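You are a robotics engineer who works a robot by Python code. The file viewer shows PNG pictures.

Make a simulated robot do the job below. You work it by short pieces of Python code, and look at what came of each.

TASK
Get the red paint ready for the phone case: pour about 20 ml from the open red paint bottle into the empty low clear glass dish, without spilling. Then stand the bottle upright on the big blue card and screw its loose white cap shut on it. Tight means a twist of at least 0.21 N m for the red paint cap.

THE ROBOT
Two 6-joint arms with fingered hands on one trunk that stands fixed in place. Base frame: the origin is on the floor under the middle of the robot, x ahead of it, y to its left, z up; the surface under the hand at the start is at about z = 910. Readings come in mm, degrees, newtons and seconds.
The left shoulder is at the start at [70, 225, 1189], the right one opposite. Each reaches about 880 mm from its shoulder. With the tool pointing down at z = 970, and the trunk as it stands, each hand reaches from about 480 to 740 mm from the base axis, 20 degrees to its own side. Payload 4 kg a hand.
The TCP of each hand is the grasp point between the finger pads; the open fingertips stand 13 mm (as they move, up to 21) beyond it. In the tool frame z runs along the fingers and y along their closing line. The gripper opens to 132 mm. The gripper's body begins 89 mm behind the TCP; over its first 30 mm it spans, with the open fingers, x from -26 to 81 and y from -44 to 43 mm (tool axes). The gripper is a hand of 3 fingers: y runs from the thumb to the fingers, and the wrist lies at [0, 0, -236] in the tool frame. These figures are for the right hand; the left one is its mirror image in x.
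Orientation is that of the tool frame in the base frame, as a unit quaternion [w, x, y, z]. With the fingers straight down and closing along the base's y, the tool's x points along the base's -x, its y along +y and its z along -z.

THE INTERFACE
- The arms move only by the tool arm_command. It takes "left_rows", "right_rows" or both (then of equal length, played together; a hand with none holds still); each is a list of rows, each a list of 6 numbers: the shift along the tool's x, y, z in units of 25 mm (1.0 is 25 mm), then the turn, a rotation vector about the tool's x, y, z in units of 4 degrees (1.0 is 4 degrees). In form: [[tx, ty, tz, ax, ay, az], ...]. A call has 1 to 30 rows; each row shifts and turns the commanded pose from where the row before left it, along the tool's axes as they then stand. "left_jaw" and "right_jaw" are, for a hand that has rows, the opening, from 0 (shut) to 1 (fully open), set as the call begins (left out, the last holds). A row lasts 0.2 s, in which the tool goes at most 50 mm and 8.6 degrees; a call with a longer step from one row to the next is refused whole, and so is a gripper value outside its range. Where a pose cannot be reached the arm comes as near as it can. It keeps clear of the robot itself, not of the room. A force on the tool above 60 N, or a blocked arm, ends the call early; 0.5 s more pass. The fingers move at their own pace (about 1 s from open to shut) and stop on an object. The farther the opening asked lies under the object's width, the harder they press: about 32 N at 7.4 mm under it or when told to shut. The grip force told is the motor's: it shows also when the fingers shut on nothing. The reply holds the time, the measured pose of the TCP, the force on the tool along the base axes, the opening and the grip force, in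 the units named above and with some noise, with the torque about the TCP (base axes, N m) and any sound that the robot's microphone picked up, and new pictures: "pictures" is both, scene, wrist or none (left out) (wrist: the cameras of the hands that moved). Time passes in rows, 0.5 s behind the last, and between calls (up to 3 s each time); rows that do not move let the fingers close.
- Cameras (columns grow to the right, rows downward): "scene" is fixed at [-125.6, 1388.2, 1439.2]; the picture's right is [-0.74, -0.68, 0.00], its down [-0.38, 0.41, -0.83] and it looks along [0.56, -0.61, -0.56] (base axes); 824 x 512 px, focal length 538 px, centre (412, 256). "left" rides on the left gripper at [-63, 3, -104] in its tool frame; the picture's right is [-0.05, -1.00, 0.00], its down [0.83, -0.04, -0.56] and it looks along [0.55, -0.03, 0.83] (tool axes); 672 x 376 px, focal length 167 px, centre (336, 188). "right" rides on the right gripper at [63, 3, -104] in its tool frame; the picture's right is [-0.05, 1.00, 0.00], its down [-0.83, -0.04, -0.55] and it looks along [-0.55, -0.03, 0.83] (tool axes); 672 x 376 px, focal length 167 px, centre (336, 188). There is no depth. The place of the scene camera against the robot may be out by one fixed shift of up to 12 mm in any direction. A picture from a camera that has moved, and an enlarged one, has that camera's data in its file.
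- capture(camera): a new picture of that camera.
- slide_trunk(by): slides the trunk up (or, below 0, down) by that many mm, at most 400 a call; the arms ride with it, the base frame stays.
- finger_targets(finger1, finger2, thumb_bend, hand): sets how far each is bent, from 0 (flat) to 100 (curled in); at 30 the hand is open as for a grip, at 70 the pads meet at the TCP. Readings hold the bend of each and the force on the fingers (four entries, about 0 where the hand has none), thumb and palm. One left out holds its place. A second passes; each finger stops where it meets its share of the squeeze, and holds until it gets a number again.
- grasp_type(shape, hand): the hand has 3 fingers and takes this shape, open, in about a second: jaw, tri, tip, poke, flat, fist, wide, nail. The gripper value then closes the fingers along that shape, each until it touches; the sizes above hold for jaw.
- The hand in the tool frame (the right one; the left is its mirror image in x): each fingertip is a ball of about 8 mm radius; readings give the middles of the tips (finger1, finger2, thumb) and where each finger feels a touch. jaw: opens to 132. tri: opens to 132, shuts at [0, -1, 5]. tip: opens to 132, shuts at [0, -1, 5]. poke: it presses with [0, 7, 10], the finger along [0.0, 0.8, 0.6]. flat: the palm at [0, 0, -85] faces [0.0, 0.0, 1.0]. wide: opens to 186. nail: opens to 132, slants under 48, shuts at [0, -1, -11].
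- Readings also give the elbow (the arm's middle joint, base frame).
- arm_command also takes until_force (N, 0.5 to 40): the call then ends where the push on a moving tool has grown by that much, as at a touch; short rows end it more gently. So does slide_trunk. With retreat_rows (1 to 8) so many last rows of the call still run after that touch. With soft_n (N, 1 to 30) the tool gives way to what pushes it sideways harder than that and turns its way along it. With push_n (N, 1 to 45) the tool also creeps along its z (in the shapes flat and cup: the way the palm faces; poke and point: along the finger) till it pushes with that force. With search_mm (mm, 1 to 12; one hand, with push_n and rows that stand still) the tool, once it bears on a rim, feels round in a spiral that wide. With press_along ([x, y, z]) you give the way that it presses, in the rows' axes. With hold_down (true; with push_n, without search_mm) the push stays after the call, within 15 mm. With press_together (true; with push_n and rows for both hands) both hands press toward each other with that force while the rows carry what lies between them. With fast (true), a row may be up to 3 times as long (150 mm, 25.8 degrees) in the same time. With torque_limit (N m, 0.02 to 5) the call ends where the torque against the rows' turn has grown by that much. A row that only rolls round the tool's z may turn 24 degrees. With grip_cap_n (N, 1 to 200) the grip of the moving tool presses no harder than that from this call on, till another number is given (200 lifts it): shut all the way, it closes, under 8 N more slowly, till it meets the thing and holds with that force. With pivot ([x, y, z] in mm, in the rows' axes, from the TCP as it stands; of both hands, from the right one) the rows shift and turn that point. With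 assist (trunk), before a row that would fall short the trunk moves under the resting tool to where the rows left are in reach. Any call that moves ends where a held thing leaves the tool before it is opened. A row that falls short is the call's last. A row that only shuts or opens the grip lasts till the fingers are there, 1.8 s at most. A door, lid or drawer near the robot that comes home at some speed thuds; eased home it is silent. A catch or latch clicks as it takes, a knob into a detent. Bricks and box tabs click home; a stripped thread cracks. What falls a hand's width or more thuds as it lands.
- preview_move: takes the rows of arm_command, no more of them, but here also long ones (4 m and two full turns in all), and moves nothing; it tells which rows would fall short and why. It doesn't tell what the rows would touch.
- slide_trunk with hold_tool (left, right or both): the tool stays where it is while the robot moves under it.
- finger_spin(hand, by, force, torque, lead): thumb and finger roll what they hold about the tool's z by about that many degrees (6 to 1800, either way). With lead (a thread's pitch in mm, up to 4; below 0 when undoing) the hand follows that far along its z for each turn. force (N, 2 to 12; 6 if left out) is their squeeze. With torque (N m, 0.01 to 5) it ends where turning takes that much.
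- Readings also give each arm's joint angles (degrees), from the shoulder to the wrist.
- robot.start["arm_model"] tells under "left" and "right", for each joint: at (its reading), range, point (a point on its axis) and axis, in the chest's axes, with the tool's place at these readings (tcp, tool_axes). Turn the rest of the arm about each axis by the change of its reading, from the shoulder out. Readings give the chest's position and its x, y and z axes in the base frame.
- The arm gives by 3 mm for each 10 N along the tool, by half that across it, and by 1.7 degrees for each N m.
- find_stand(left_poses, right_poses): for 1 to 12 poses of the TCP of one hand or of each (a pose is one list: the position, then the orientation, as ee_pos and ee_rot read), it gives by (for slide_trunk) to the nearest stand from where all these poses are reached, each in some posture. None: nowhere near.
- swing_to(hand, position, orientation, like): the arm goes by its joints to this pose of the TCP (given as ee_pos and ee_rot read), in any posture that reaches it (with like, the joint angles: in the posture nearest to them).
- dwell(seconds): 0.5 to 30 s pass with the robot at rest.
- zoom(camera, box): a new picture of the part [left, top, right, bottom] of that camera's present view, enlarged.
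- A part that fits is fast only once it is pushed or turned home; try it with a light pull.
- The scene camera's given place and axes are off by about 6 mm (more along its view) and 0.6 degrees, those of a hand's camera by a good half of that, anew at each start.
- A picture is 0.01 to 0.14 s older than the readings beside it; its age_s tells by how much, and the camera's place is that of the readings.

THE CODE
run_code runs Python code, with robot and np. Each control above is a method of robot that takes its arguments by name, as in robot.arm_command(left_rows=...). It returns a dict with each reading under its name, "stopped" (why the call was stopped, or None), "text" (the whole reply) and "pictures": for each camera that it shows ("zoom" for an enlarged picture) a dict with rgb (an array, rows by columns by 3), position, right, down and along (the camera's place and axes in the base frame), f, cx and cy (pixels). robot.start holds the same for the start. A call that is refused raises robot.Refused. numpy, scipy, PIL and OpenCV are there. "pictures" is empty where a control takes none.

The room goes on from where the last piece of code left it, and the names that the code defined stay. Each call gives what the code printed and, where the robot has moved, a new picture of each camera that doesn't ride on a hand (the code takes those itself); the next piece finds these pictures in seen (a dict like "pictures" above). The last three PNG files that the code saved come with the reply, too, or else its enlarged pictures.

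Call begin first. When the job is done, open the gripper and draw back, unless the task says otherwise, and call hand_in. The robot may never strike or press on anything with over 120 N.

Request:
begin()

```text
The code runs in /workdir/runs/start0.
time_s: 0.0
left_ee_pos: [424.1, 452.6, 967.5]
left_ee_rot: [-0.03, 0.003, 1.0, 0.006]
left_wrist_force: [-0.3, 0.4, -0.4]
left_wrist_torque: [-0.01, -0.03, 0.04]
left_opening: 131.8
left_gripper_force: 0.0
left_shape: jaw
left_bend: [30.0, 30.0, 30.0]
left_finger forces: [0.1, 0.1, 0.1, 0.0, 0.0, 0.0]
left_fingertips: [[-11.6, 73.7, 5.1], [11.2, 73.1, 5.2], [0.2, -74.6, 4.1]]
left_joint angles: [171.9, 72.4, 0.0, 111.3, 103.7, 78.6, -69.4]
left_elbow: [114.4, 533.0, 1283.3]
right_ee_pos: [625.3, -422.3, 938.1]
right_ee_rot: [0.001, -0.006, 1.0, 0.005]
right_wrist_force: [-0.3, -0.7, -0.9]
right_wrist_torque: [-0.03, -0.01, 0.0]
right_opening: 132.1
right_gripper_force: 0.0
right_shape: jaw
right_bend: [30.0, 30.0, 30.0]
right_finger forces: [0.0, 0.0, 0.0, 0.1, 0.0, 0.0]
right_fingertips: [[11.6, 74.0, 5.4], [-12.4, 73.9, 6.4], [-0.5, -75.4, 4.4]]
right_joint angles: [125.3, 24.6, 0.0, 66.5, -15.7, -56.2, -102.5]
right_elbow: [324.3, -357.5, 1332.3]
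trunk travel left (down, up): [-722.0, 118.0]
chest position: [24.9, 1.2, 1189.1]
chest axes: [[0.9998, 0.0, -0.0191], [0.0, 1.0, -0.0001], [0.0191, 0.0001, 0.9998]]
at 0 s; pictures: scene
```

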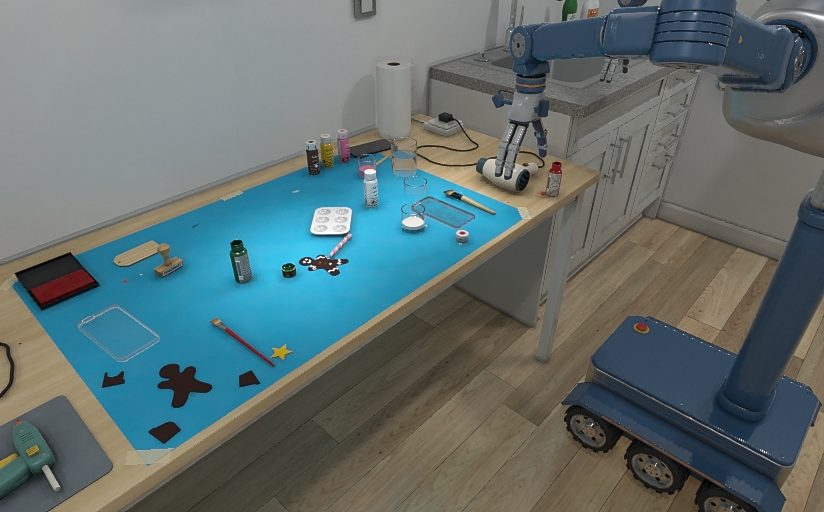

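```python
import numpy as np, cv2, json
from PIL import Image
def save(p,name,scale=1):
    im=Image.fromarray(p['rgb'].astype(np.uint8))
    if scale!=1: im=im.resize((int(im.width*scale),int(im.height*scale)),Image.LANCZOS)
    im.save(name)
z=robot.zoom(camera='scene',box=[340,110,600,270])
print(z['text'])
save(z['pictures']['zoom'],'a.png')
l=robot.capture(camera='left'); save(l['pictures']['left'],'b.png',2)
r=robot.capture(camera='right'); save(r['pictures']['right'],'c.png',2)
print({k:v for k,v in l['pictures']['left'].items() if k!='rgb'})
print({k:v for k,v in z['pictures']['zoom'].items() if k!='rgb'})
print(robot.start['arm_model'])
print(robot.start.keys())
```

```text
3.17 times; it has an f, cx and cy of its own
{'position': array([ 491.8,  454. , 1068. ]), 'right': array([ 0.0454, -0.9989, -0.0153]), 'down': array([-0.7965, -0.0455,  0.6029]), 'along': array([-0.6029, -0.0152, -0.7977]), 'f': 167.1, 'cx': 336.0, 'cy': 188.0, 'age_s': 0.018}
{'position': array([-125.6, 1388.2, 1439.2]), 'right': array([-0.737 , -0.6759,  0.    ]), 'down': array([-0.3761,  0.41  , -0.831 ]), 'along': array([ 0.5617, -0.6124, -0.5563]), 'f': 1705.4, 'cx': 228.2, 'cy': 465.2, 'age_s': 0.044}
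{'left': {'at': [171.94, 72.41, 0.0, 111.32, 103.69, 78.58, -69.4], 'range': [[-66.0, 170.0], [-23.0, 147.0], [0.0, 0.0], [2.0, 144.0], [-164.0, 164.0], [-115.0, 115.0], [-172.0, 172.0]], 'point': [[47.2, 154.9, 1.4], [47.2, 224.9, 1.4], [50.8, 317.2, 30.4], [88.8, 532.4, 94.5], [193.3, 523.8, 79.0], [390.0, 449.0, 31.1], [388.8, 449.8, -23.9]], 'axis': [[0.0, -1.0, -0.0001], [-0.9926, 0.0, 0.1213], [0.0, 0.0, 0.0], [-0.1156, 0.3023, -0.9462], [-0.9113, 0.3466, 0.2221], [0.3565, 0.9343, 0.0048], [0.0214, -0.0133, 0.9997]], 'slides': [False, False, False, False, False, False, False], 'tcp': [384.9, 452.2, -205.2], 'tool_axes': [[-0.9998, 0.0048, 0.0214], [0.0051, 0.9999, 0.0132], [-0.0214, 0.0133, -0.9997]]}, 'right': {'at': [125.26, 24.62, 0.0, 66.53, -15.74, -56.17, -102.53], 'range': [[-66.0, 170.0], [-23.0, 147.0], [0.0, 0.0], [2.0, 144.0], [-164.0, 164.0], [-115.0, 115.0], [-172.0, 172.0]], 'point': [[47.2, -155.1, 1.3], [47.2, -225.1, 1.3], [118.1, -265.4, 53.5], [301.2, -359.5, 151.0], [399.1, -387.8, 122.2], [579.4, -423.6, 9.1], [581.7, -423.1, -45.9]], 'axis': [[0.0, -1.0, -0.0001], [0.5928, 0.0, -0.8053], [0.0, 0.0, 0.0], [0.3355, 0.9091, 0.247], [0.8353, -0.1659, -0.5241], [-0.2048, -0.9787, -0.0166], [0.0413, 0.0083, -0.9991]], 'slides': [False, False, False, False, False, False, False], 'tcp': [589.2, -421.6, -227.1], 'tool_axes': [[-0.9991, -0.0119, -0.0414], [-0.0122, 0.9999, 0.0078], [0.0413, 0.0083, -0.9991]]}}
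dict_keys(['stopped', 'text', 'time_s', 'left_ee_pos', 'left_ee_rot', 'left_wrist_force', 'left_wrist_torque', 'left_opening', 'left_gripper_force', 'left_shape', 'left_bend', 'left_finger forces', 'left_fingertips', 'left_joint angles', 'left_elbow', 'right_ee_pos', 'right_ee_rot', 'right_wrist_force', 'right_wrist_torque', 'right_opening', 'right_gripper_force', 'right_shape', 'right_bend', 'right_finger forces', 'right_fingertips', 'right_joint angles', 'right_elbow', 'trunk travel left (down, up)', 'chest position', 'chest axes', 'pictures', 'arm_model'])
at 0 s; pictures: a.png, b.png, c.png
```

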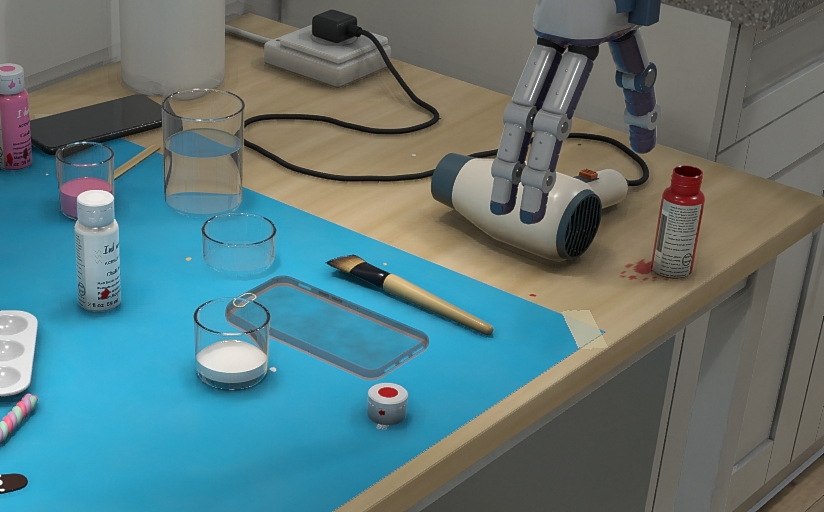

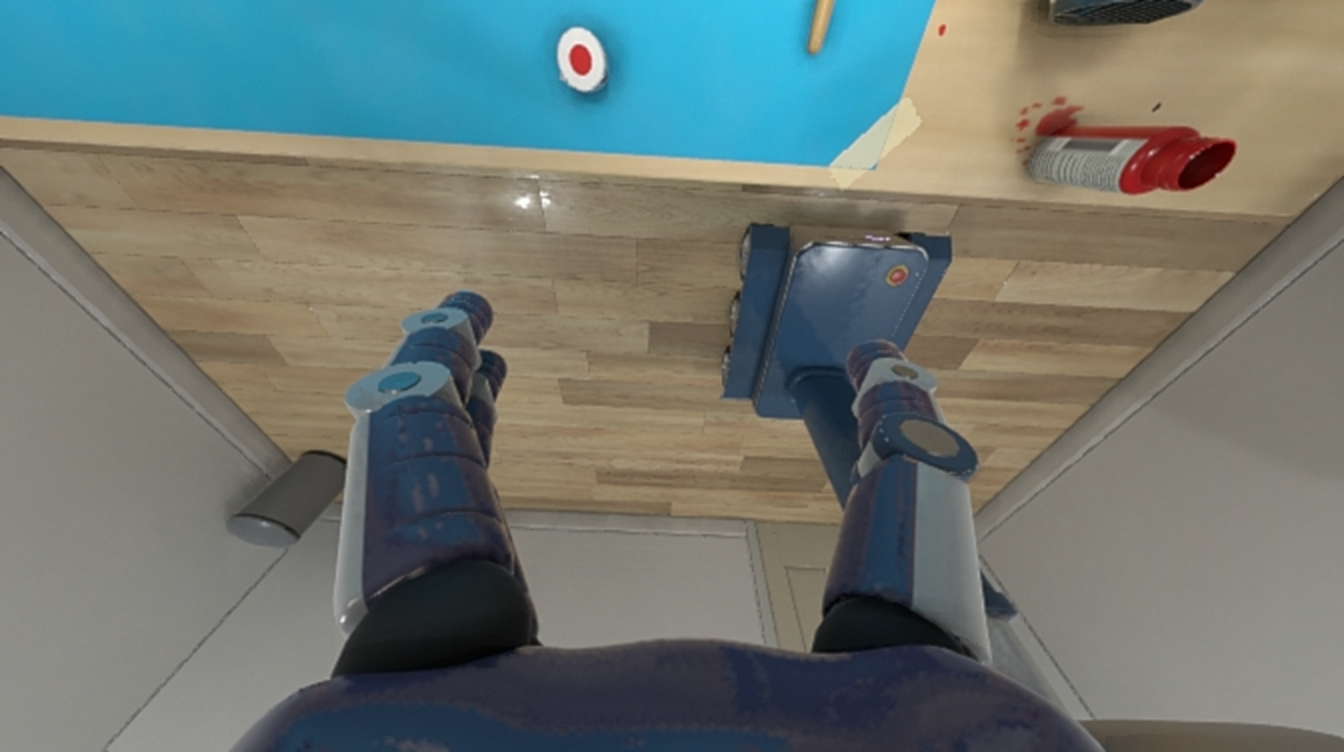

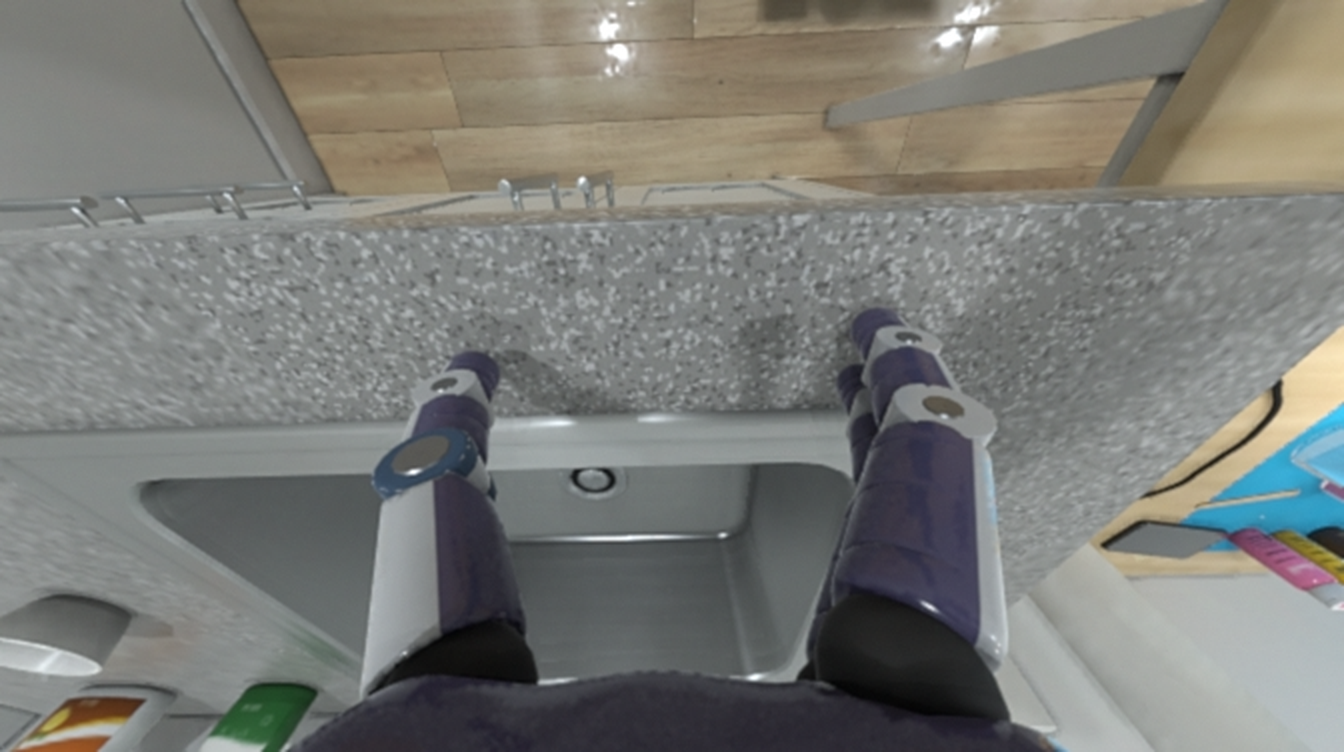

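```python
from scipy.spatial.transform import Rotation as Rot
def ray(p,u,v):
    d=p['along']+p['right']*(u-p['cx'])/p['f']+p['down']*(v-p['cy'])/p['f']
    return np.array(p['position'],float), d/np.linalg.norm(d)
def onz(p,u,v,z):
    o,d=ray(p,u,v); return o+d*(z-o[2])/d[2]
def tri(*rs):
    A=np.zeros((3,3));b=np.zeros(3)
    for o,d in rs:
        M=np.eye(3)-np.outer(d,d);A+=M;b+=M@o
    x=np.linalg.solve(A,b)
    return x,[float(np.linalg.norm(np.cross(x-o,d))) for o,d in rs]
def proj(p,X):
    d=np.array(X,float)-p['position']; zz=d@p['along']
    return np.array([p['cx']+p['f']*(d@p['right'])/zz,p['cy']+p['f']*(d@p['down'])/zz])
np.set_printoptions(precision=2,suppress=True)
Z0=z['pictures']['zoom']; L0=l['pictures']['left']; R0=r['pictures']['right']
print('cap top',tri(ray(Z0,388,391),ray(L0,581/2,59/2)))
print('bottle mouth',tri(ray(Z0,688,171),ray(L0,1207/2,165/2)))
print('brush end',tri(ray(Z0,492,331),ray(L0,815/2,50/2)))
print('red spot',tri(ray(Z0,533,295),ray(L0,942/2,29/2)))
print('card corner',tri(ray(Z0,606,332),ray(L0,876/2,168/2)))
z1=robot.zoom(camera='scene',box=[520,145,600,205]); save(z1['pictures']['zoom'],'a.png')
z2=robot.zoom(camera='scene',box=[385,160,485,250]); save(z2['pictures']['zoom'],'b.png')
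Z1=z1['pictures']['zoom'];Z2=z2['pictures']['zoom']
print(z1['text'],z2['text'])
```

```text
cap top (array([518.58, 514.97, 783.86]), [2.753268718130043, 2.753268718129743])
bottle mouth (array([485.13, 158.48, 848.41]), [4.001738930729534, 4.001738930729525])
brush end (array([530.3 , 365.9 , 767.75]), [3.9137754672492533, 3.91377546724928])
red spot (array([543.98, 287.11, 763.77]), [4.01572002081142, 4.0157200208113935])
card corner (array([467.85, 294.96, 759.58]), [4.354692267140422, 4.354692267140291])
8.53 times; it has an f, cx and cy of its own 5.69 times; it has an f, cx and cy of its own
at 0 s; pictures: a.png, b.png
```

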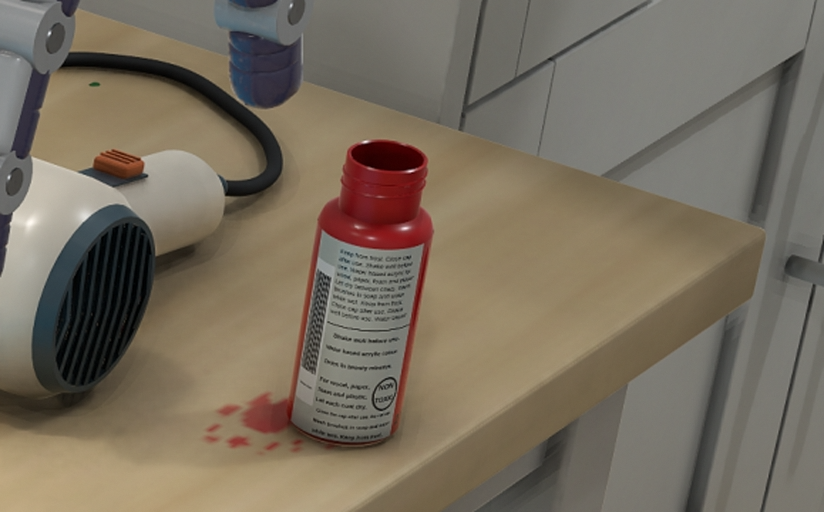

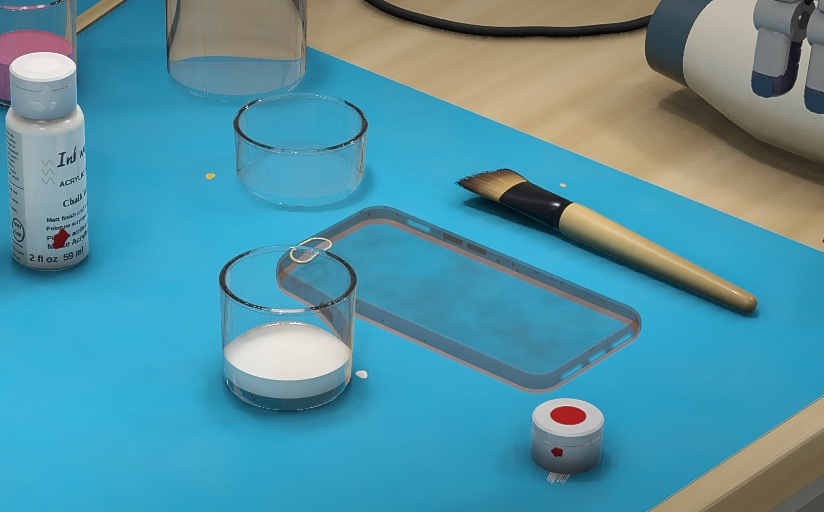

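```python
S={'r':robot.start}
def q2R(q): return Rot.from_quat([q[1],q[2],q[3],q[0]]).as_matrix()
def R2q(R):
    q=Rot.from_matrix(R).as_quat(); return [float(q[3]),float(q[0]),float(q[1]),float(q[2])]
def upd(r):
    S['r']={**S['r'],**r}; return r
def pose(h): return np.array(S['r'][h+'_ee_pos'],float), q2R(S['r'][h+'_ee_rot'])
AM=robot.start['arm_model']
def fk_chest(h,q,allpts=False):
    m=AM[h]; R=np.eye(3); t=np.zeros(3); pts=[]
    for i in range(7):
        a=np.array(m['axis'][i],float); p=np.array(m['point'][i],float)
        pts.append(R@p+t)
        if np.linalg.norm(a)<0.5: continue
        Ri=Rot.from_rotvec(a/np.linalg.norm(a)*np.radians(q[i]-m['at'][i])).as_matrix()
        t=t+R@(p-Ri@p); R=R@Ri
    P=R@np.array(m['tcp'])+t; RT=R@np.array(m['tool_axes']).T
    return (P,RT,pts) if allpts else (P,RT)
def fk(h,q,dz=0,allpts=False):
    C=np.array(S['r']['chest axes']).T; c=np.array(S['r']['chest position'])+np.array([0,0,dz])
    o=fk_chest(h,q,True)
    if allpts: return C@o[0]+c, C@o[1],[C@p+c for p in o[2]]
    return C@o[0]+c, C@o[1]
d=upd(robot.dwell(seconds=2)); print(d['text'])
for h in ['left','right']:
    P,R=fk(h,S['r'][h+'_joint angles']); p,Rm=pose(h)
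    print(h,P,p,np.degrees(Rot.from_matrix(Rm@R.T).as_rotvec()))
zt=762
print('dish rim',onz(Z2,301,122,zt+32),'dish base',onz(Z2,301,181,zt), 'w',np.linalg.norm(onz(Z2,234,122,zt+32)-onz(Z2,368,122,zt+32)))
print('white dish',onz(Z2,288,375,zt))
print('white bottle',onz(Z2,50,252,zt))
print('water',onz(Z0,203,200,zt))
print('pink',onz(Z0,87,208,zt))
print('dryer',onz(Z0,445,178,zt+30),onz(Z0,582,226,zt+32),onz(Z0,620,185,zt+15))
print('bottle base',onz(Z1,340,422,zt))
print('case',[onz(Z2,u,v,zt) for u,v in [(275,280),(380,215),(645,330),(535,395)]])
print('brush',[onz(Z2,u,v,zt+5) for u,v in [(460,182),(755,303)]])
print('table edge',[onz(Z0,u,v,zt) for u,v in [(400,490),(822,200),(650,148)]])
```

```text
time_s: 2.0
left_ee_pos: [424.2, 452.3, 967.6]
left_ee_rot: [-0.03, 0.003, 1.0, 0.005]
left_wrist_force: [0.7, 0.7, 0.9]
left_mean force: [0.09, 0.11, 0.0]
left_wrist_torque: [0.01, -0.02, 0.0]
left_opening: 131.8
left_gripper_force: 0.0
left_shape: jaw
left_bend: [30.0, 30.0, 30.0]
left_finger forces: [0.1, 0.0, 0.0, 0.0, 0.0, 0.1]
left_fingertips: [[-11.6, 73.7, 5.1], [11.2, 73.1, 5.2], [0.2, -74.6, 4.1]]
left_joint angles: [171.3, 71.5, 0.0, 111.1, 104.5, 77.8, -69.8]
left_elbow: [113.4, 531.8, 1285.5]
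right_ee_pos: [624.9, -422.2, 937.7]
right_ee_rot: [0.002, -0.007, 1.0, 0.005]
right_wrist_force: [-0.4, -0.9, 0.9]
right_mean force: [0.11, -0.06, 0.08]
right_wrist_torque: [0.0, 0.0, -0.03]
right_opening: 132.1
right_gripper_force: 0.0
right_shape: jaw
right_bend: [30.0, 30.0, 30.0]
right_finger forces: [0.0, 0.0, 0.0, 0.1, 0.1, 0.0]
right_fingertips: [[11.6, 74.0, 5.4], [-12.4, 73.9, 6.4], [-0.5, -75.4, 4.4]]
right_joint angles: [125.2, 24.7, 0.0, 66.4, -15.5, -56.3, -103.0]
right_elbow: [329.3, -360.4, 1336.5]
trunk travel left (down, up): [-722.0, 118.0]
chest position: [22.3, -0.3, 1188.9]
chest axes: [[0.9998, 0.0, -0.0191], [0.0, 1.0, 0.0], [0.0191, 0.0, 0.9998]]
left [403.85 451.49 976.4 ] [424.2 452.3 967.6] [-0.08  0.99  0.08]
right [ 606.97 -421.85  950.5 ] [ 624.9 -422.2  937.7] [-0.12  1.02 -0.12]
dish rim [765.09 403.13 794.  ] dish base [765.78 402.2  762.  ] w 64.01516563194551
white dish [646.21 542.37 762.  ]
white bottle [803.21 534.37 762.  ]
water [875.08 331.87 762.  ]
pink [942.03 416.69 762.  ]
dryer [700.35 195.36 792.  ] [551.6  199.57 794.  ] [590.88  70.88 777.  ]
bottle base [481.6  162.88 762.  ]
case [array([708.03, 483.52, 762.  ]), array([714.46, 403.  , 762.  ]), array([555.72, 406.14, 762.  ]), array([556.7 , 483.13, 762.  ])]
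brush [array([702.24, 358.67, 767.  ]), array([529.04, 360.56, 767.  ])]
table edge [array([448.66, 584.54, 762.  ]), array([450.9 , -57.14, 762.  ]), array([631.9 , -54.46, 762.  ])]
at 2 s; pictures: scene
```

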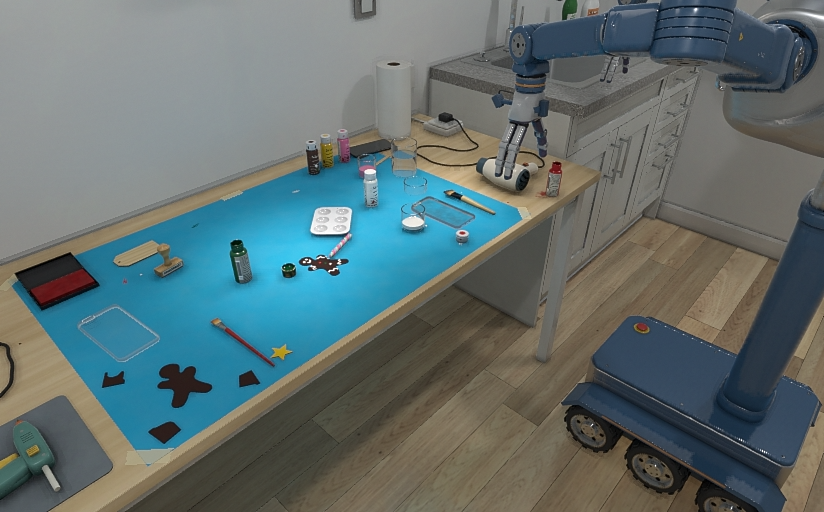

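```python
from scipy.optimize import least_squares
COR=Rot.from_rotvec([0,0.0185,0]).as_matrix()
def fkc(h,q,dz=0,allpts=False):
    P,R,pts=fk(h,q,dz,True)
    if allpts: return COR@P,COR@R,[COR@p for p in pts]
    return COR@P,COR@R
IDX=[0,1,3,4,5,6]
def ik(h,P,R,q0,dz=0):
    rg=np.array(AM[h]['range'])[IDX]
    def full(x):
        q=np.zeros(7);q[IDX]=x;return q
    def f(x):
        p,r=fkc(h,full(x),dz)
        return np.r_[p-P,200*Rot.from_matrix(r@R.T).as_rotvec()]
    x0=np.clip(np.array(q0,float)[IDX],rg[:,0]+.01,rg[:,1]-.01)
    s=least_squares(f,x0,bounds=(rg[:,0],rg[:,1]),max_nfev=60)
    return full(s.x),float(np.linalg.norm(s.fun))
def ikall(h,P,R,dz=0,n=14):
    rg=np.array(AM[h]['range']); out=[]; rs=np.random.RandomState(0)
    for i in range(n):
        q,e=ik(h,P,R,rs.uniform(rg[:,0],rg[:,1]),dz)
        if e<1 and not any(np.abs(q-o).max()<2 for o in out): out.append(q)
    return out
def Rside(h,yaw,pitch=0,roll=0):
    # hand pointing at yaw, pitched down by pitch, camera up, then rolled about tool z
    B=np.array([[0,0,1],[0,1,0],[-1,0,0]],float) if h=='left' else np.array([[0,0,1],[0,-1,0],[1,0,0]],float)
    return Rot.from_euler('z',yaw,degrees=True).as_matrix()@Rot.from_euler('y',pitch,degrees=True).as_matrix()@B@Rot.from_euler('z',roll,degrees=True).as_matrix()
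print(Rside('left',0,90), np.linalg.det(Rside('right',0)))
import time; t=time.time()
for dz in [0,-100,-200]:
    print('dz',dz)
    for name,h,P,R in [('grasp0','left',[483,160,802],Rside('left',0)),('grasp-20','left',[483,160,802],Rside('left',-20)),('grasp-40','left',[483,160,802],Rside('left',-40)),
        ('pourL','left',[765,350,835],Rside('left',0,15,-85)),('pourR','left',[765,450,835],Rside('left',0,15,85)),
        ('place','left',[505,430,802],Rside('left',0)),('place30','left',[505,430,802],Rside('left',30)),
        ('cap','left',[505,430,860],Rside('left',0,90)),('hold','right',[505,430,800],Rside('right',50))]:
        for q in ikall(h,np.array(P,float),R,dz,8):
            print('  ',name,q.round(0),'elbow',fkc(h,q,dz,True)[2][3].round(0))
print(time.time()-t)
```

```text
[[-1.  0.  0.]
 [ 0.  1.  0.]
 [-0.  0. -1.]] 1.0
dz 0
   grasp-40 [ 82.  18.   0. 102. -60. 103.  73.] elbow [ 389.  324. 1108.]
   grasp-40 [  82.   18.    0.  102.  120. -103. -107.] elbow [ 390.  324. 1108.]
   pourL [ 96.  17.   0.  74. 161. -55.   0.] elbow [ 402.  317. 1183.]
   pourR [ 92.  27.   0.  63. -35.  50.  21.] elbow [ 379.  371. 1162.]
   pourR [  92.   27.    0.   63.  145.  -51. -159.] elbow [ 379.  371. 1162.]
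   place [ 81.  40.   0.  96. -41. 105.  86.] elbow [ 328.  433. 1115.]
   place [  81.   40.    0.   96.  139. -105.  -94.] elbow [ 328.  433. 1115.]
   place30 [ 82.  18.   0. 103.  13. 110.  98.] elbow [ 389.  324. 1108.]
   cap [134.  41.   0.  97. 134.  38. -83.] elbow [ 291.  434. 1333.]
   cap [134.  41.   0.  97. -46. -38.  97.] elbow [ 291.  434. 1333.]
dz -100
   grasp-40 [101.  28.   0. 121. -68.  94.  67.] elbow [ 375.  378. 1105.]
   grasp-40 [ 101.   28.    0.  121.  112.  -94. -113.] elbow [ 375.  378. 1106.]
   pourL [113.  20.   0.  88. 159. -51.  -4.] elbow [ 381.  336. 1174.]
   pourR [111.  32.   0.  78. -39.  45.  14.] elbow [ 355.  398. 1153.]
   pourR [ 111.   32.    0.   78.  141.  -45. -166.] elbow [ 355.  398. 1153.]
   place [112.  72.   0. 115. -65.  79.  66.] elbow [ 194.  531. 1095.]
   place [ 135.  108.    0.  115.   97.  -44. -125.] elbow [ 38. 531. 997.]
   place [ 112.   72.    0.  115.  115.  -79. -114.] elbow [ 194.  531. 1095.]
   place30 [101.  28.   0. 121.   2. 113.  86.] elbow [ 374.  378. 1105.]
   cap [149.  42.   0.  98. 134.  52. -83.] elbow [ 241.  441. 1275.]
   cap [149.  42.   0.  98. -46. -52.  97.] elbow [ 241.  441. 1275.]
dz -200
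   grasp-20 [115.  11.   0. 144. -33. 114.  70.] elbow [ 389.  288. 1090.]
   grasp-20 [ 115.   11.    0.  144.  147. -114. -110.] elbow [ 389.  288. 1090.]
   grasp-40 [124.  49.   0. 136. -74.  70.  64.] elbow [ 282.  467. 1080.]
   grasp-40 [ 124.   49.    0.  136.  106.  -70. -116.] elbow [ 282.  467. 1080.]
   pourL [129.  23.   0.  95. -20.  42. 172.] elbow [ 340.  350. 1147.]
   pourL [129.  23.   0.  95. 160. -42.  -8.] elbow [ 340.  350. 1147.]
   pourR [128.  37.   0.  86. -41.  34.  10.] elbow [ 312.  417. 1120.]
   pourR [ 128.   37.    0.   86.  140.  -34. -170.] elbow [ 312.  417. 1120.]
   place30 [124.  49.   0. 136. -13. 106.  61.] elbow [ 280.  469. 1079.]
   place30 [155. 131.   0. 136. 137. -63. 172.] elbow [ 23. 468. 784.]
   cap [160.  39.   0.  95. 140.  65. -87.] elbow [ 207.  428. 1210.]
   cap [160.  39.   0.  95. -40. -65.  93.] elbow [ 207.  428. 1210.]
19.69108295440674
at 2 s; pictures: none, as the robot has not moved
```

```python
print('card edge',[onz(Z0,u,v,zt) for u,v in [(606,332),(560,312),(400,247),(250,190),(130,140),(340,505),(480,412)]])
t=time.time()
for dz in [-100,-200,-300]:
  for P in [(500,330,800),(500,400,800),(600,320,800)]:
    for yaw in [50,65,80]:
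      for pitch in [0,20]:
        q,e=ik('right',np.array(P,float),Rside('right',yaw,pitch),[100,-10,0,70,0,30,-60],dz)
        q2,e2=ik('right',np.array(P,float),Rside('right',yaw,pitch),[100,-10,0,70,0,-30,60],dz)
        if e2<e: q,e=q2,e2
        if e<3: print(dz,P,yaw,pitch,q.round(0),round(e,1),fkc('right',q,dz,True)[2][3].round(0))
print(time.time()-t)
```

```text
card edge [array([463.97, 293.76, 762.  ]), array([510.05, 290.49, 762.  ]), array([680.42, 285.14, 762.  ]), array([857.59, 285.95, 762.  ]), array([1024.84,  278.94,  762.  ]), array([467.98, 626.95, 762.  ]), array([467.63, 462.52, 762.  ])]
12.879617691040039
at 2 s; pictures: none, as the robot has not moved
```

```python
t=time.time()
# wrist reach of right arm
best=[]
for j1 in range(0,171,10):
  for j2 in [-23,-15,0,15,30,45,60,75,90]:
    for j4 in range(2,145,10):
      pts=fkc('right',[j1,j2,0,j4,0,0,0],0,True)[2]
      best.append([j1,j2,j4,*pts[5]])
best=np.array(best)
for xlo,xhi in [(150,250),(250,350),(350,450),(450,550),(550,650)]:
    m=best[(best[:,3]>xlo)&(best[:,3]<xhi)]
    m=m[np.argsort(-m[:,4])][:4]; print(xlo,xhi);print(m.round(0))
for P in [(500,330,800),(500,400,800),(600,320,800)]:
  for yaw in [60,80,95]:
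    for pitch in [0,25]:
      try:
        r=robot.find_stand(right_poses=[list(map(float,P))+R2q(Rside('right',yaw,pitch))])
        print(P,yaw,pitch,r['text'][:150])
      except Exception as e: print(e)
print(time.time()-t)
```

```text
150 250
[[  10.  -23.    2.  172.   25.  603.]
 [ 170.  -23.    2.  216.   25. 1765.]
 [  20.  -23.   12.  219.   25.  610.]
 [  20.  -23.   22.  165.   20.  602.]]
250 350
[[  20.  -23.    2.  272.   25.  626.]
 [ 160.  -23.    2.  314.   25. 1734.]
 [  30.  -23.   12.  318.   24.  641.]
 [ 170.  -23.   12.  270.   24. 1753.]]
350 450
[[  30.  -23.    2.  367.   25.  666.]
 [ 150.  -23.    2.  405.   25. 1687.]
 [  40.  -23.   12.  410.   24.  688.]
 [ 160.  -23.   12.  365.   24. 1713.]]
450 550
[[  40.  -23.    2.  454.   25.  722.]
 [  50.  -23.    2.  529.   25.  792.]
 [ 140.  -23.    2.  487.   25. 1625.]
 [  50.  -23.   12.  491.   24.  751.]]
550 650
[[  60.  -23.    2.  591.   25.  874.]
 [  70.  -23.    2.  638.   25.  965.]
 [ 120.  -23.    2.  613.   25. 1464.]
 [ 130.  -23.    2.  557.   25. 1550.]]
(500, 330, 800) 60 0 by: None
(500, 330, 800) 60 25 by: None
(500, 330, 800) 80 0 by: None
(500, 330, 800) 80 25 by: None
(500, 330, 800) 95 0 by: None
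(500, 330, 800) 95 25 by: None
(500, 400, 800) 60 0 by: None
(500, 400, 800) 60 25 by: None
(500, 400, 800) 80 0 by: None
(500, 400, 800) 80 25 by: None
(500, 400, 800) 95 0 by: None
(500, 400, 800) 95 25 by: None
(600, 320, 800) 60 0 by: None
(600, 320, 800) 60 25 by: None
(600, 320, 800) 80 0 by: None
(600, 320, 800) 80 25 by: None
(600, 320, 800) 95 0 by: None
(600, 320, 800) 95 25 by: None
3.719632625579834
at 2 s; pictures: scene
```

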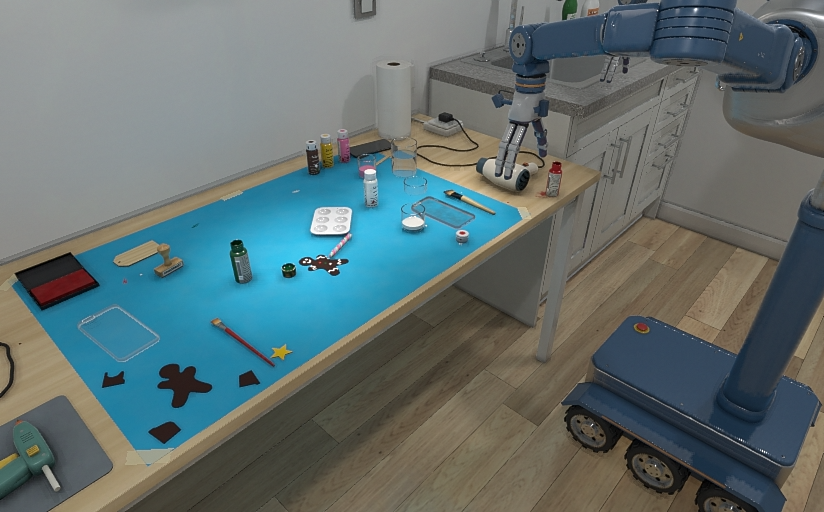

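```python
CMD={h:pose(h) for h in ['left','right']}
def mkrows(P0,R0,poses):
    rows=[]
    for P,R in poses:
        rows.append([float(v) for v in np.r_[R0.T@(P-P0)/25,np.degrees(Rot.from_matrix(R0.T@R).as_rotvec())/4]])
        P0,R0=P,R
    return rows
def interp(P0,R0,P1,R1,step=20,astep=5,smooth=False):
    P1=np.array(P1,float)
    rv=Rot.from_matrix(R0.T@R1).as_rotvec()
    k=1.5 if smooth else 1
    n=int(max(1,np.ceil(k*np.linalg.norm(P1-P0)/step),np.ceil(k*np.degrees(np.linalg.norm(rv))/astep)))
    out=[]
    for i in range(1,n+1):
        s=i/n
        if smooth: s=3*s*s-2*s**3
        out.append((P0+(P1-P0)*s,R0@Rot.from_rotvec(rv*s).as_matrix()))
    return out
def brief(h):
    r=S['r']; p,R=pose(h)
    print(h,'t',r['time_s'],'pos',p,'cmd err',(p-CMD[h][0]).round(1),np.degrees(Rot.from_matrix(R@CMD[h][1].T).as_rotvec()).round(1),'F',r[h+'_wrist_force'],'T',r[h+'_wrist_torque'],'open',r[h+'_opening'],r[h+'_gripper_force'],'q',r[h+'_joint angles'],'chest z',r['chest position'][2],'stopped',r.get('stopped'))
def play(h,poses,jaw=None,quiet=False,**kw):
    r=None
    for i in range(0,len(poses),30):
        ch=poses[i:i+30]
        a={h+'_rows':mkrows(*CMD[h],ch)}
        if jaw is not None: a[h+'_jaw']=jaw
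        r=upd(robot.arm_command(**a,**kw))
        if r['stopped']:
            CMD[h]=pose(h); print('STOPPED',r['stopped']); break
        CMD[h]=ch[-1]
    if not quiet: brief(h)
    return r
def prev(h,poses):
    if len(poses)>30:
        poses=[poses[int(i)] for i in np.linspace(0,len(poses)-1,30).round()]
    return robot.preview_move(**{h+'_rows':mkrows(*CMD[h],poses)})['text']
def move(h,P,R=None,step=20,astep=5,smooth=True,check=False,**kw):
    if R is None: R=CMD[h][1]
    poses=interp(*CMD[h],P,R,step,astep,smooth)
    if check: print(prev(h,poses)); return
    return play(h,poses,**kw)
move('right',[600,-422,1050],check=True)
move('right',[480,-400,1040],check=True)
move('left',[700,400,930],Rside('left',0,65),check=True)
print(ik('left',np.array([700,400,930.]),Rside('left',0,65),S['r']['left_joint angles']))
print(ik('right',np.array([480,-400,1040.]),CMD['right'][1],S['r']['right_joint angles']))
```

```text
every row is in reach
right fingertips at the last pose, as now bent (base frame): [[587.0, -347.0, 1047.0], [611.0, -347.0, 1047.0], [600.0, -496.0, 1047.0]]
every row is in reach
right fingertips at the last pose, as now bent (base frame): [[467.0, -325.0, 1037.0], [491.0, -324.0, 1037.0], [481.0, -473.0, 1037.0]]
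left hand would fall short: row 18, 20 (row 18: joint 4 at its end (1 is at the shoulder); short by 8.0 mm and 1.0 degrees; another posture of the arm reaches the last pose; with assist the robot looks for a place from which the rows are in reach)
left fingertips at the last pose, as now bent (base frame): [[710.0, 475.0, 935.0], [688.0, 475.0, 924.0], [699.0, 326.0, 930.0]]
(array([127.44,  23.9 ,   0.  ,  78.34, 164.  ,  21.86, -98.66]), 6.222230448608648)
(array([163.81,  41.58,   0.  , 105.5 , -45.55, -61.21, -79.45]), 3.1683256496688396e-13)
at 2 s; pictures: scene
```

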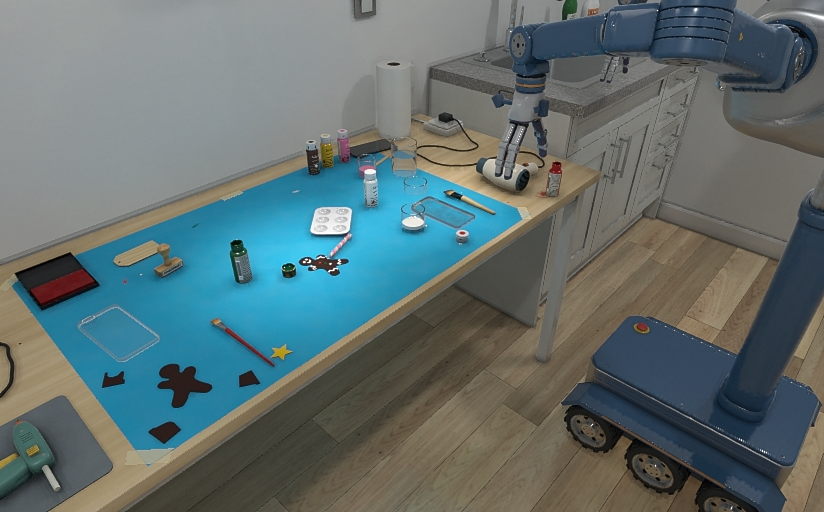

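```python
move('right',[615,-422,1030])
move('right',[490,-400,1030])
def cap(h):
    return robot.capture(camera=h)['pictures'][h]
def zoom(cam,box): return robot.zoom(camera=cam,box=[int(b) for b in box])['pictures']['zoom']
move('left',[720,400,920],Rside('left',0,80),check=True)
move('left',[720,400,920],Rside('left',0,80))
L1=cap('left'); save(L1,'a.png',2)
print(proj(L1,[765,402,780]))
for h in ['left','right']:
    P,R=fkc(h,S['r'][h+'_joint angles']); p,Rm=pose(h)
    print(h,P,p,np.degrees(Rot.from_matrix(Rm@R.T).as_rotvec()))
print(S['r']['chest position'],S['r']['chest axes'])
```

```text
right t 3.9 pos [ 615.4 -419.2 1029.4] cmd err [ 0.4  2.8 -0.6] [0. 0. 0.] F [0.1, 0.5, 0.2] T [0.0, -0.02, -0.03] open 132.1 0.1 q [136.1, 24.9, 0.0, 68.2, -18.5, -65.2, -101.1] chest z 1188.9 stopped None
right t 6.9 pos [ 491.2 -399.2 1030.4] cmd err [1.2 0.8 0.4] [ 0.  -0.1 -0. ] F [-0.1, -0.3, 0.1] T [0.04, -0.01, -0.03] open 132.1 0.2 q [160.9, 39.8, 0.0, 104.1, -43.8, -59.0, -80.7] chest z 1188.9 stopped None
left hand would fall short: row 15, 16, 17, 18, 19, 20, 22 (row 15: joint 4 at its end (1 is at the shoulder); short by 11.0 mm and 0.0 degrees; another posture of the arm reaches the last pose; with assist the robot looks for a place from which the rows are in reach)
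left fingertips at the last pose, as now bent (base frame): [[730.0, 475.0, 922.0], [706.0, 475.0, 917.0], [718.0, 326.0, 920.0]]
left t 10.9 pos [623.5 417.  938.4] cmd err [-96.5  17.   18.4] [0.3 3.5 0.1] F [0.3, -0.3, 1.1] T [0.0, 0.01, -0.01] open 131.8 0.0 q [130.7, 26.5, 0.0, 76.9, 159.3, 45.2, -97.7] chest z 1188.9 stopped None
[354.96  16.66]
left [621.85 415.56 939.06] [623.5 417.  938.4] [-0.07 -0.09  0.01]
right [ 489.47 -399.37 1031.57] [ 491.3 -399.2 1030.9] [-0.1   0.12  0.1 ]
[22.1, -0.2, 1188.9] [[0.9998, 0.0, -0.0189], [0.0, 1.0, -0.0001], [0.0189, 0.0001, 0.9998]]
at 11 s; pictures: scene, a.png
```

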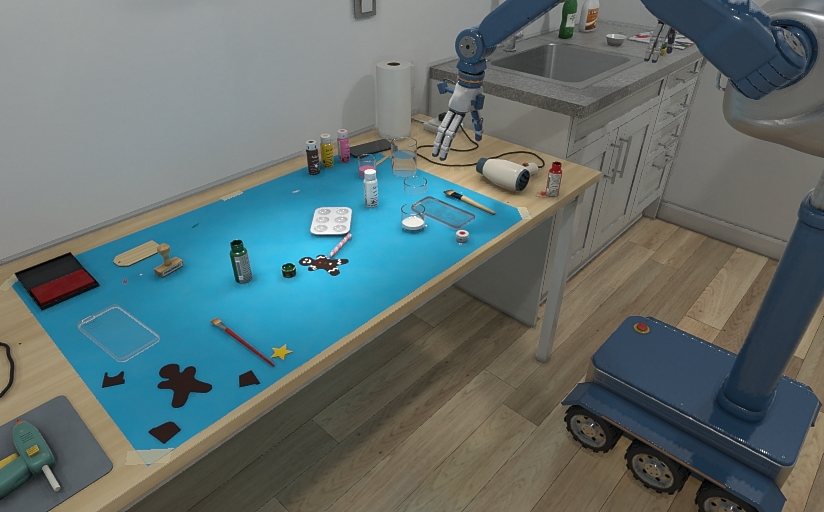

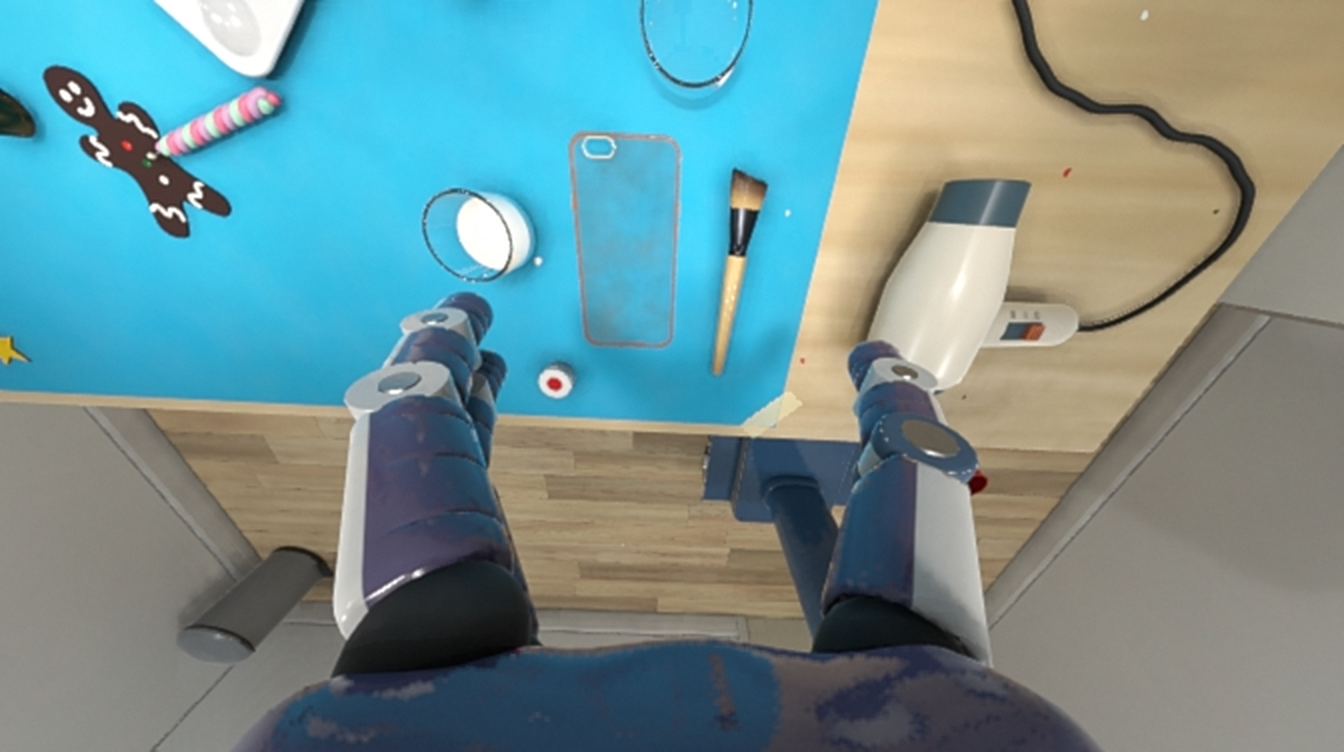

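```python
print(S['r']['text'][:1500])
CMD['left']=pose('left')
def move(h,P,R=None,step=20,astep=5,smooth=True,check=False,**kw):
    if R is None: R=CMD[h][1]
    poses=interp(*CMD[h],P,R,step,astep,smooth)
    t=prev(h,poses)
    if check: print(t); return
    if not t.startswith('every row'): raise RuntimeError(t)
    return play(h,poses,**kw)
print('cap top',tri(ray(L1,554/2,383/2),ray(L0,581/2,59/2)),tri(ray(L1,554/2,383/2),ray(Z0,388,391)))
print('red spot',tri(ray(L1,802/2,360/2),ray(L0,942/2,29/2)))
print('brush end',tri(ray(L1,717/2,374/2),ray(L0,815/2,52/2)))
def pathq(h,poses,q0,dz=0):
    q=np.array(q0,float);out=[]
    for P,R in poses:
        q,e=ik(h,np.array(P,float),R,q,dz); out.append(np.r_[q,e])
    return np.array(out)
for dz in [-100,-170]:
  for pitch in [0,15,30]:
    print(dz,pitch)
    G=lambda yaw,p2=0,roll=0: Rside('left',yaw,pitch+p2)
    print(pathq('left',[([483-60,160+50,802+20],G(-40)),([483,160,802],G(-40)),([483,160,900],G(-40)),([620,280,900],G(-25)),([765,350,880],G(-15)),([765,350,850],Rside('left',-15,max(pitch,15),-50)),([765,350,830],Rside('left',-15,max(pitch,15),-100)),([765,350,880],G(-15)),([505,430,880],G(-15)),([505,430,802],G(-15))],[101,28,0,121,112,-94,-113],dz).round(0))
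```

```text
time_s: 10.9
left_ee_pos: [623.5, 417.0, 938.4]
left_ee_rot: [0.057, -0.001, 0.998, 0.003]
left_wrist_force: [0.3, -0.3, 1.1]
left_wrist_torque: [0.0, 0.01, -0.01]
left_opening: 131.8
left_gripper_force: 0.0
left_shape: jaw
left_bend: [30.0, 30.0, 30.0]
left_finger forces: [0.1, 0.0, 0.0, 0.1, 0.0, 0.0]
left_fingertips: [[-11.6, 73.7, 5.1], [11.2, 73.1, 5.2], [0.2, -74.6, 4.1]]
left_joint angles: [130.7, 26.5, 0.0, 76.9, 159.3, 45.2, -97.7]
left_elbow: [308.3, 369.3, 1355.8]
left hand out of reach, approached as far as the arm can: row 15 (row 15: joint 4 at its end (1 is at the shoulder); short by 9.0 mm and 0.0 degrees)
right_ee_pos: [491.3, -399.2, 1030.9]
right_ee_rot: [0.002, -0.008, 1.0, 0.003]
right_wrist_force: [1.0, 1.0, 0.3]
right_wrist_torque: [0.01, 0.0, 0.02]
right_opening: 132.1
right_gripper_force: 0.2
right_shape: jaw
right_bend: [30.0, 30.0, 30.0]
right_finger forces: [0.0, 0.0, 0.1, 0.0, 0.0, 0.0]
right_fingertips: [[11.6, 74.0, 5.4], [-12.4, 73.9, 6.4], [-0.5, -75.4, 4.4]]
right_joint angles: [161.0, 39.8, 0.0, 104.0, -43.8, -59.1, -80.7]
right_elbow: [177.3, -433.3, 1416.6]
left joints allow a turn about the tool's z of: [70.0, -270.0]
trunk travel left (down, up): [-722.0, 118.0]
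chest position: [22.1, -0.2, 1188.9]
chest axes: [[0.9998, 0.0, -0.0189], [0.0, 1.0, -0.0001], [0.0189, 0.0001, 0.9998]]
cap top (array([521.8 , 518.79, 779.08]), [1.3258644427092048, 1.3258644427090616]) (array([519.91, 516.24, 782.23]), [4.589424025093246, 4.589424025093158])
red spot (array([548.07, 287.73, 758.32]), [0.7514013387788754, 0.7514013387788727])
brush end (array([532.87, 368.44, 766.65]), [0.8914755223115237, 0.8914755223115236])
-100 0
[[ 109.   65.    0.  128.   86.  -70. -117.    0.]
 [ 101.   28.    0.  121.  112.  -94. -113.    0.]
 [ 124.   49.    0.  136.  106.  -71. -117.    0.]
 [ 125.   45.    0.  114.  117.  -69.  -99.    0.]
 [ 109.   27.    0.   81.  134.  -66.  -78.    0.]
 [ 114.   28.    0.   82.  129.  -48.  -25.    0.]
 [ 111.   27.    0.   80.  130.  -49.   25.    0.]
 [ 109.   27.    0.   81.  134.  -66.  -78.    0.]
 [ 129.   90.    0.  107.   83.  -60.  -99.   46.]
 [ 124.   90.    0.  106.   82.  -55.  -99.    2.]]
-100 15
[[ 127.   90.    0.  135.   91.  -29. -127.   18.]
 [ 114.   36.    0.  130.  117.  -71. -116.    0.]
 [ 142.   64.    0.  142.  121.  -37. -129.    0.]
 [ 138.   50.    0.  118.  121.  -42. -103.    0.]
 [ 119.   29.    0.   85.  128.  -45.  -75.    0.]
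 [ 114.   28.    0.   82.  129.  -48.  -25.    0.]
 [ 111.   27.    0.   80.  130.  -49.   25.    0.]
 [ 119.   29.    0.   85.  128.  -45.  -75.    0.]
 [ 133.   90.    0.  110.   91.  -47. -106.   82.]
 [ 128.   90.    0.  107.   87.  -43. -102.   37.]]
-100 30
[[ 136.   82.    0.  143.  150.  -25. -172.   32.]
 [ 126.   35.    0.  136.  129.  -51. -118.    0.]
 [ 153.   53.    0.  144.  146.  -25. -136.    0.]
 [ 146.   46.    0.  118.  130.  -21. -103.    0.]
 [ 125.   27.    0.   83.  113.  -25.  -59.    0.]
 [ 121.   27.    0.   82.  116.  -28.  -12.    0.]
 [ 117.   26.    0.   80.  118.  -29.   37.    0.]
 [ 125.   27.    0.   83.  113.  -25.  -59.    0.]
 [ 170.   89.    0.  121.   54.   41.  -53.   95.]
 [ 138.   90.    0.  112.  -61.   20.   50.   64.]]
-170 0
[[ 126.   90.    0.  135.   76.  -45. -115.   25.]
 [ 116.   41.    0.  132.  107.  -80. -115.    0.]
 [ 152.   90.    0.  143.  112.  -24. -133.    1.]
 [ 142.   55.    0.  120.  115.  -52. -102.    0.]
 [ 121.   30.    0.   87.  131.  -59.  -79.    0.]
 [ 125.   30.    0.   88.  126.  -41.  -24.    0.]
 [ 122.   30.    0.   86.  127.  -43.   25.    0.]
 [ 121.   30.    0.   87.  131.  -59.  -79.    0.]
 [ 135.   90.    0.  110.   86.  -61. -101.   81.]
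 [ 128.   90.    0.  107.   83.  -59.  -99.   41.]]
-170 15
[[ 133.   90.    0.  144.  114.  -32. -148.   52.]
 [ 132.   53.    0.  139.  117.  -50. -122.    0.]
 [ 164.   81.    0.  144.  164.  -15. -169.   12.]
 [ 154.   57.    0.  122.  126.  -26. -108.    0.]
 [ 130.   31.    0.   89.  124.  -37.  -73.    0.]
 [ 125.   30.    0.   88.  126.  -41.  -24.    0.]
 [ 122.   30.    0.   86.  127.  -43.   25.    0.]
 [ 130.   31.    0.   89.  124.  -37.  -73.    0.]
 [ 142.   90.    0.  124.  121.  -51. -137.  116.]
 [ 132.   90.    0.  110.   90.  -46. -105.   77.]]
-170 30
[[ 149.   73.    0.  144.  164.  -21. -171.   61.]
 [ 145.   47.    0.  142.  137.  -33. -127.    0.]
 [ 169.   52.    0.  144.  164.  -12. -143.    7.]
 [ 159.   47.    0.  120.  134.  -10. -104.    0.]
 [ 135.   28.    0.   85.   99.  -19.  -45.    0.]
 [ 131.   28.    0.   85.  106.  -21.   -2.    0.]
 [ 128.   28.    0.   84.  109.  -23.   44.    0.]
 [ 135.   28.    0.   85.   99.  -19.  -45.    0.]
 [ 170.   74.    0.  128.   43.   42.  -27.  107.]
 [ 168.   90.    0.  121.   51.   39.  -51.   93.]]
at 11 s; pictures: none, as the robot has not moved
```

```python
zt=759
pitch=12
G=lambda yaw,p=pitch,roll=0: Rside('left',yaw,p,roll)
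print(pathq('left',[([660,380,1000],G(-15,20)),([680,400,830],G(-15,20)),([680,400,900],G(-15,30)),([560,200,910],G(-35,30)),([430,205,900],G(-40)),([430,205,812],G(-40)),([485,160,802],G(-40)),([485,160,900],G(-40)),([620,280,900],G(-25)),([765,350,880],G(-15)),([765,350,850],G(-15,12,-50)),([765,350,830],G(-15,12,-100)),([765,350,880],G(-15)),([505,430,880],G(-10)),([505,430,802],G(-10)),([440,441,815],G(-10))],[101,28,0,121,112,-94,-113],0).round(0))
move('left',[590,417,1000],Rside('left',0,88),check=True)
```

```text
[[ 142.   56.    0.  108.  122.  -28. -100.    0.]
 [ 102.   36.    0.   83.  124.  -56.  -80.    0.]
 [ 122.   43.    0.   93.  116.  -32.  -80.    0.]
 [ 128.   33.    0.  124.  127.  -44. -105.    0.]
 [ 119.   76.    0.  132.   90.  -45. -121.    0.]
 [  91.   39.    0.  117.  105.  -84. -116.    0.]
 [  91.   21.    0.  112.  121.  -89. -109.    0.]
 [ 111.   34.    0.  128.  115.  -76. -115.    0.]
 [ 113.   37.    0.  108.  122.  -66.  -97.    0.]
 [ 100.   25.    0.   73.  134.  -57.  -74.    0.]
 [  94.   23.    0.   67.  135.  -58.  -23.    0.]
 [  90.   22.    0.   63.  136.  -59.   28.    0.]
 [ 100.   25.    0.   73.  134.  -57.  -74.    0.]
 [ 125.   90.    0.  110.   97.  -46. -111.   16.]
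 [  95.   56.    0.  100.  116.  -79.  -99.    0.]
 [ 104.   80.    0.  107.   97.  -66. -106.    0.]]
every row is in reach
left fingertips at the last pose, as now bent (base frame): [[604.0, 491.0, 996.0], [580.0, 491.0, 995.0], [592.0, 342.0, 996.0]]
at 11 s; pictures: scene
```

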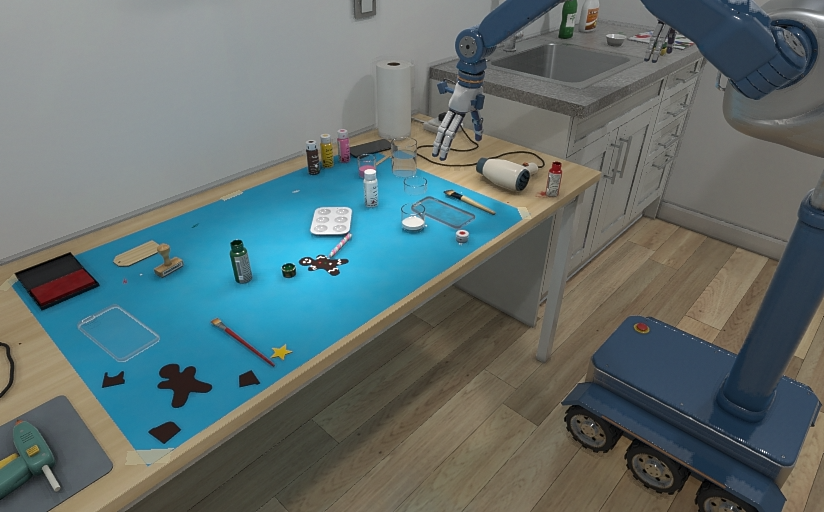

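```python
def swing(h,P,R,like=None):
    kw={} if like is None else {'like':[float(v) for v in like]}
    r=upd(robot.swing_to(hand=h,position=[float(v) for v in P],orientation=R2q(R),**kw))
    CMD[h]=(np.array(P,float),R)
    if r['stopped']: CMD[h]=pose(h)
    brief(h); return r
move('left',[590,417,1000],Rside('left',0,88))
swing('left',[660,380,1000],G(-15,20),[142,56,0,108,122,-28,-100])
move('left',[720,400,900],G(-10,35))
L2=cap('left'); save(L2,'a.png',2)
c=proj(L2,[767,405,775]); print(c)
L2z=zoom('left',[c[0]-75,c[1]-45,c[0]+75,c[1]+45]); save(L2z,'b.png',2)
```

```text
left t 12.5 pos [ 592.5  415.9 1000.7] cmd err [ 2.5 -1.1  0.7] [ 0.   0.2 -0.2] F [-0.2, 0.1, -1.1] T [0.03, -0.01, -0.01] open 131.8 0.1 q [139.7, 27.9, 0.0, 79.6, 155.8, 56.1, -96.0] chest z 1188.9 stopped None
left t 14.8 pos [660.6 380.3 999.3] cmd err [ 0.6  0.3 -0.7] [-0.1  0.2  0. ] F [-1.2, -0.3, -0.4] T [-0.02, 0.02, -0.02] open 131.8 0.2 q [142.1, 56.7, 0.0, 107.7, 122.2, -27.3, -99.9] chest z 1188.9 stopped None
left t 17.0 pos [721.  399.3 899.3] cmd err [ 1.  -0.7 -0.7] [-0.3  0.  -0.1] F [-0.2, -0.1, 0.9] T [0.0, -0.02, 0.02] open 131.8 0.2 q [119.9, 34.1, 0.0, 86.3, 120.7, -25.0, -71.6] chest z 1188.9 stopped None
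[324.06 186.11]
at 17 s; pictures: scene, a.png, b.png
```

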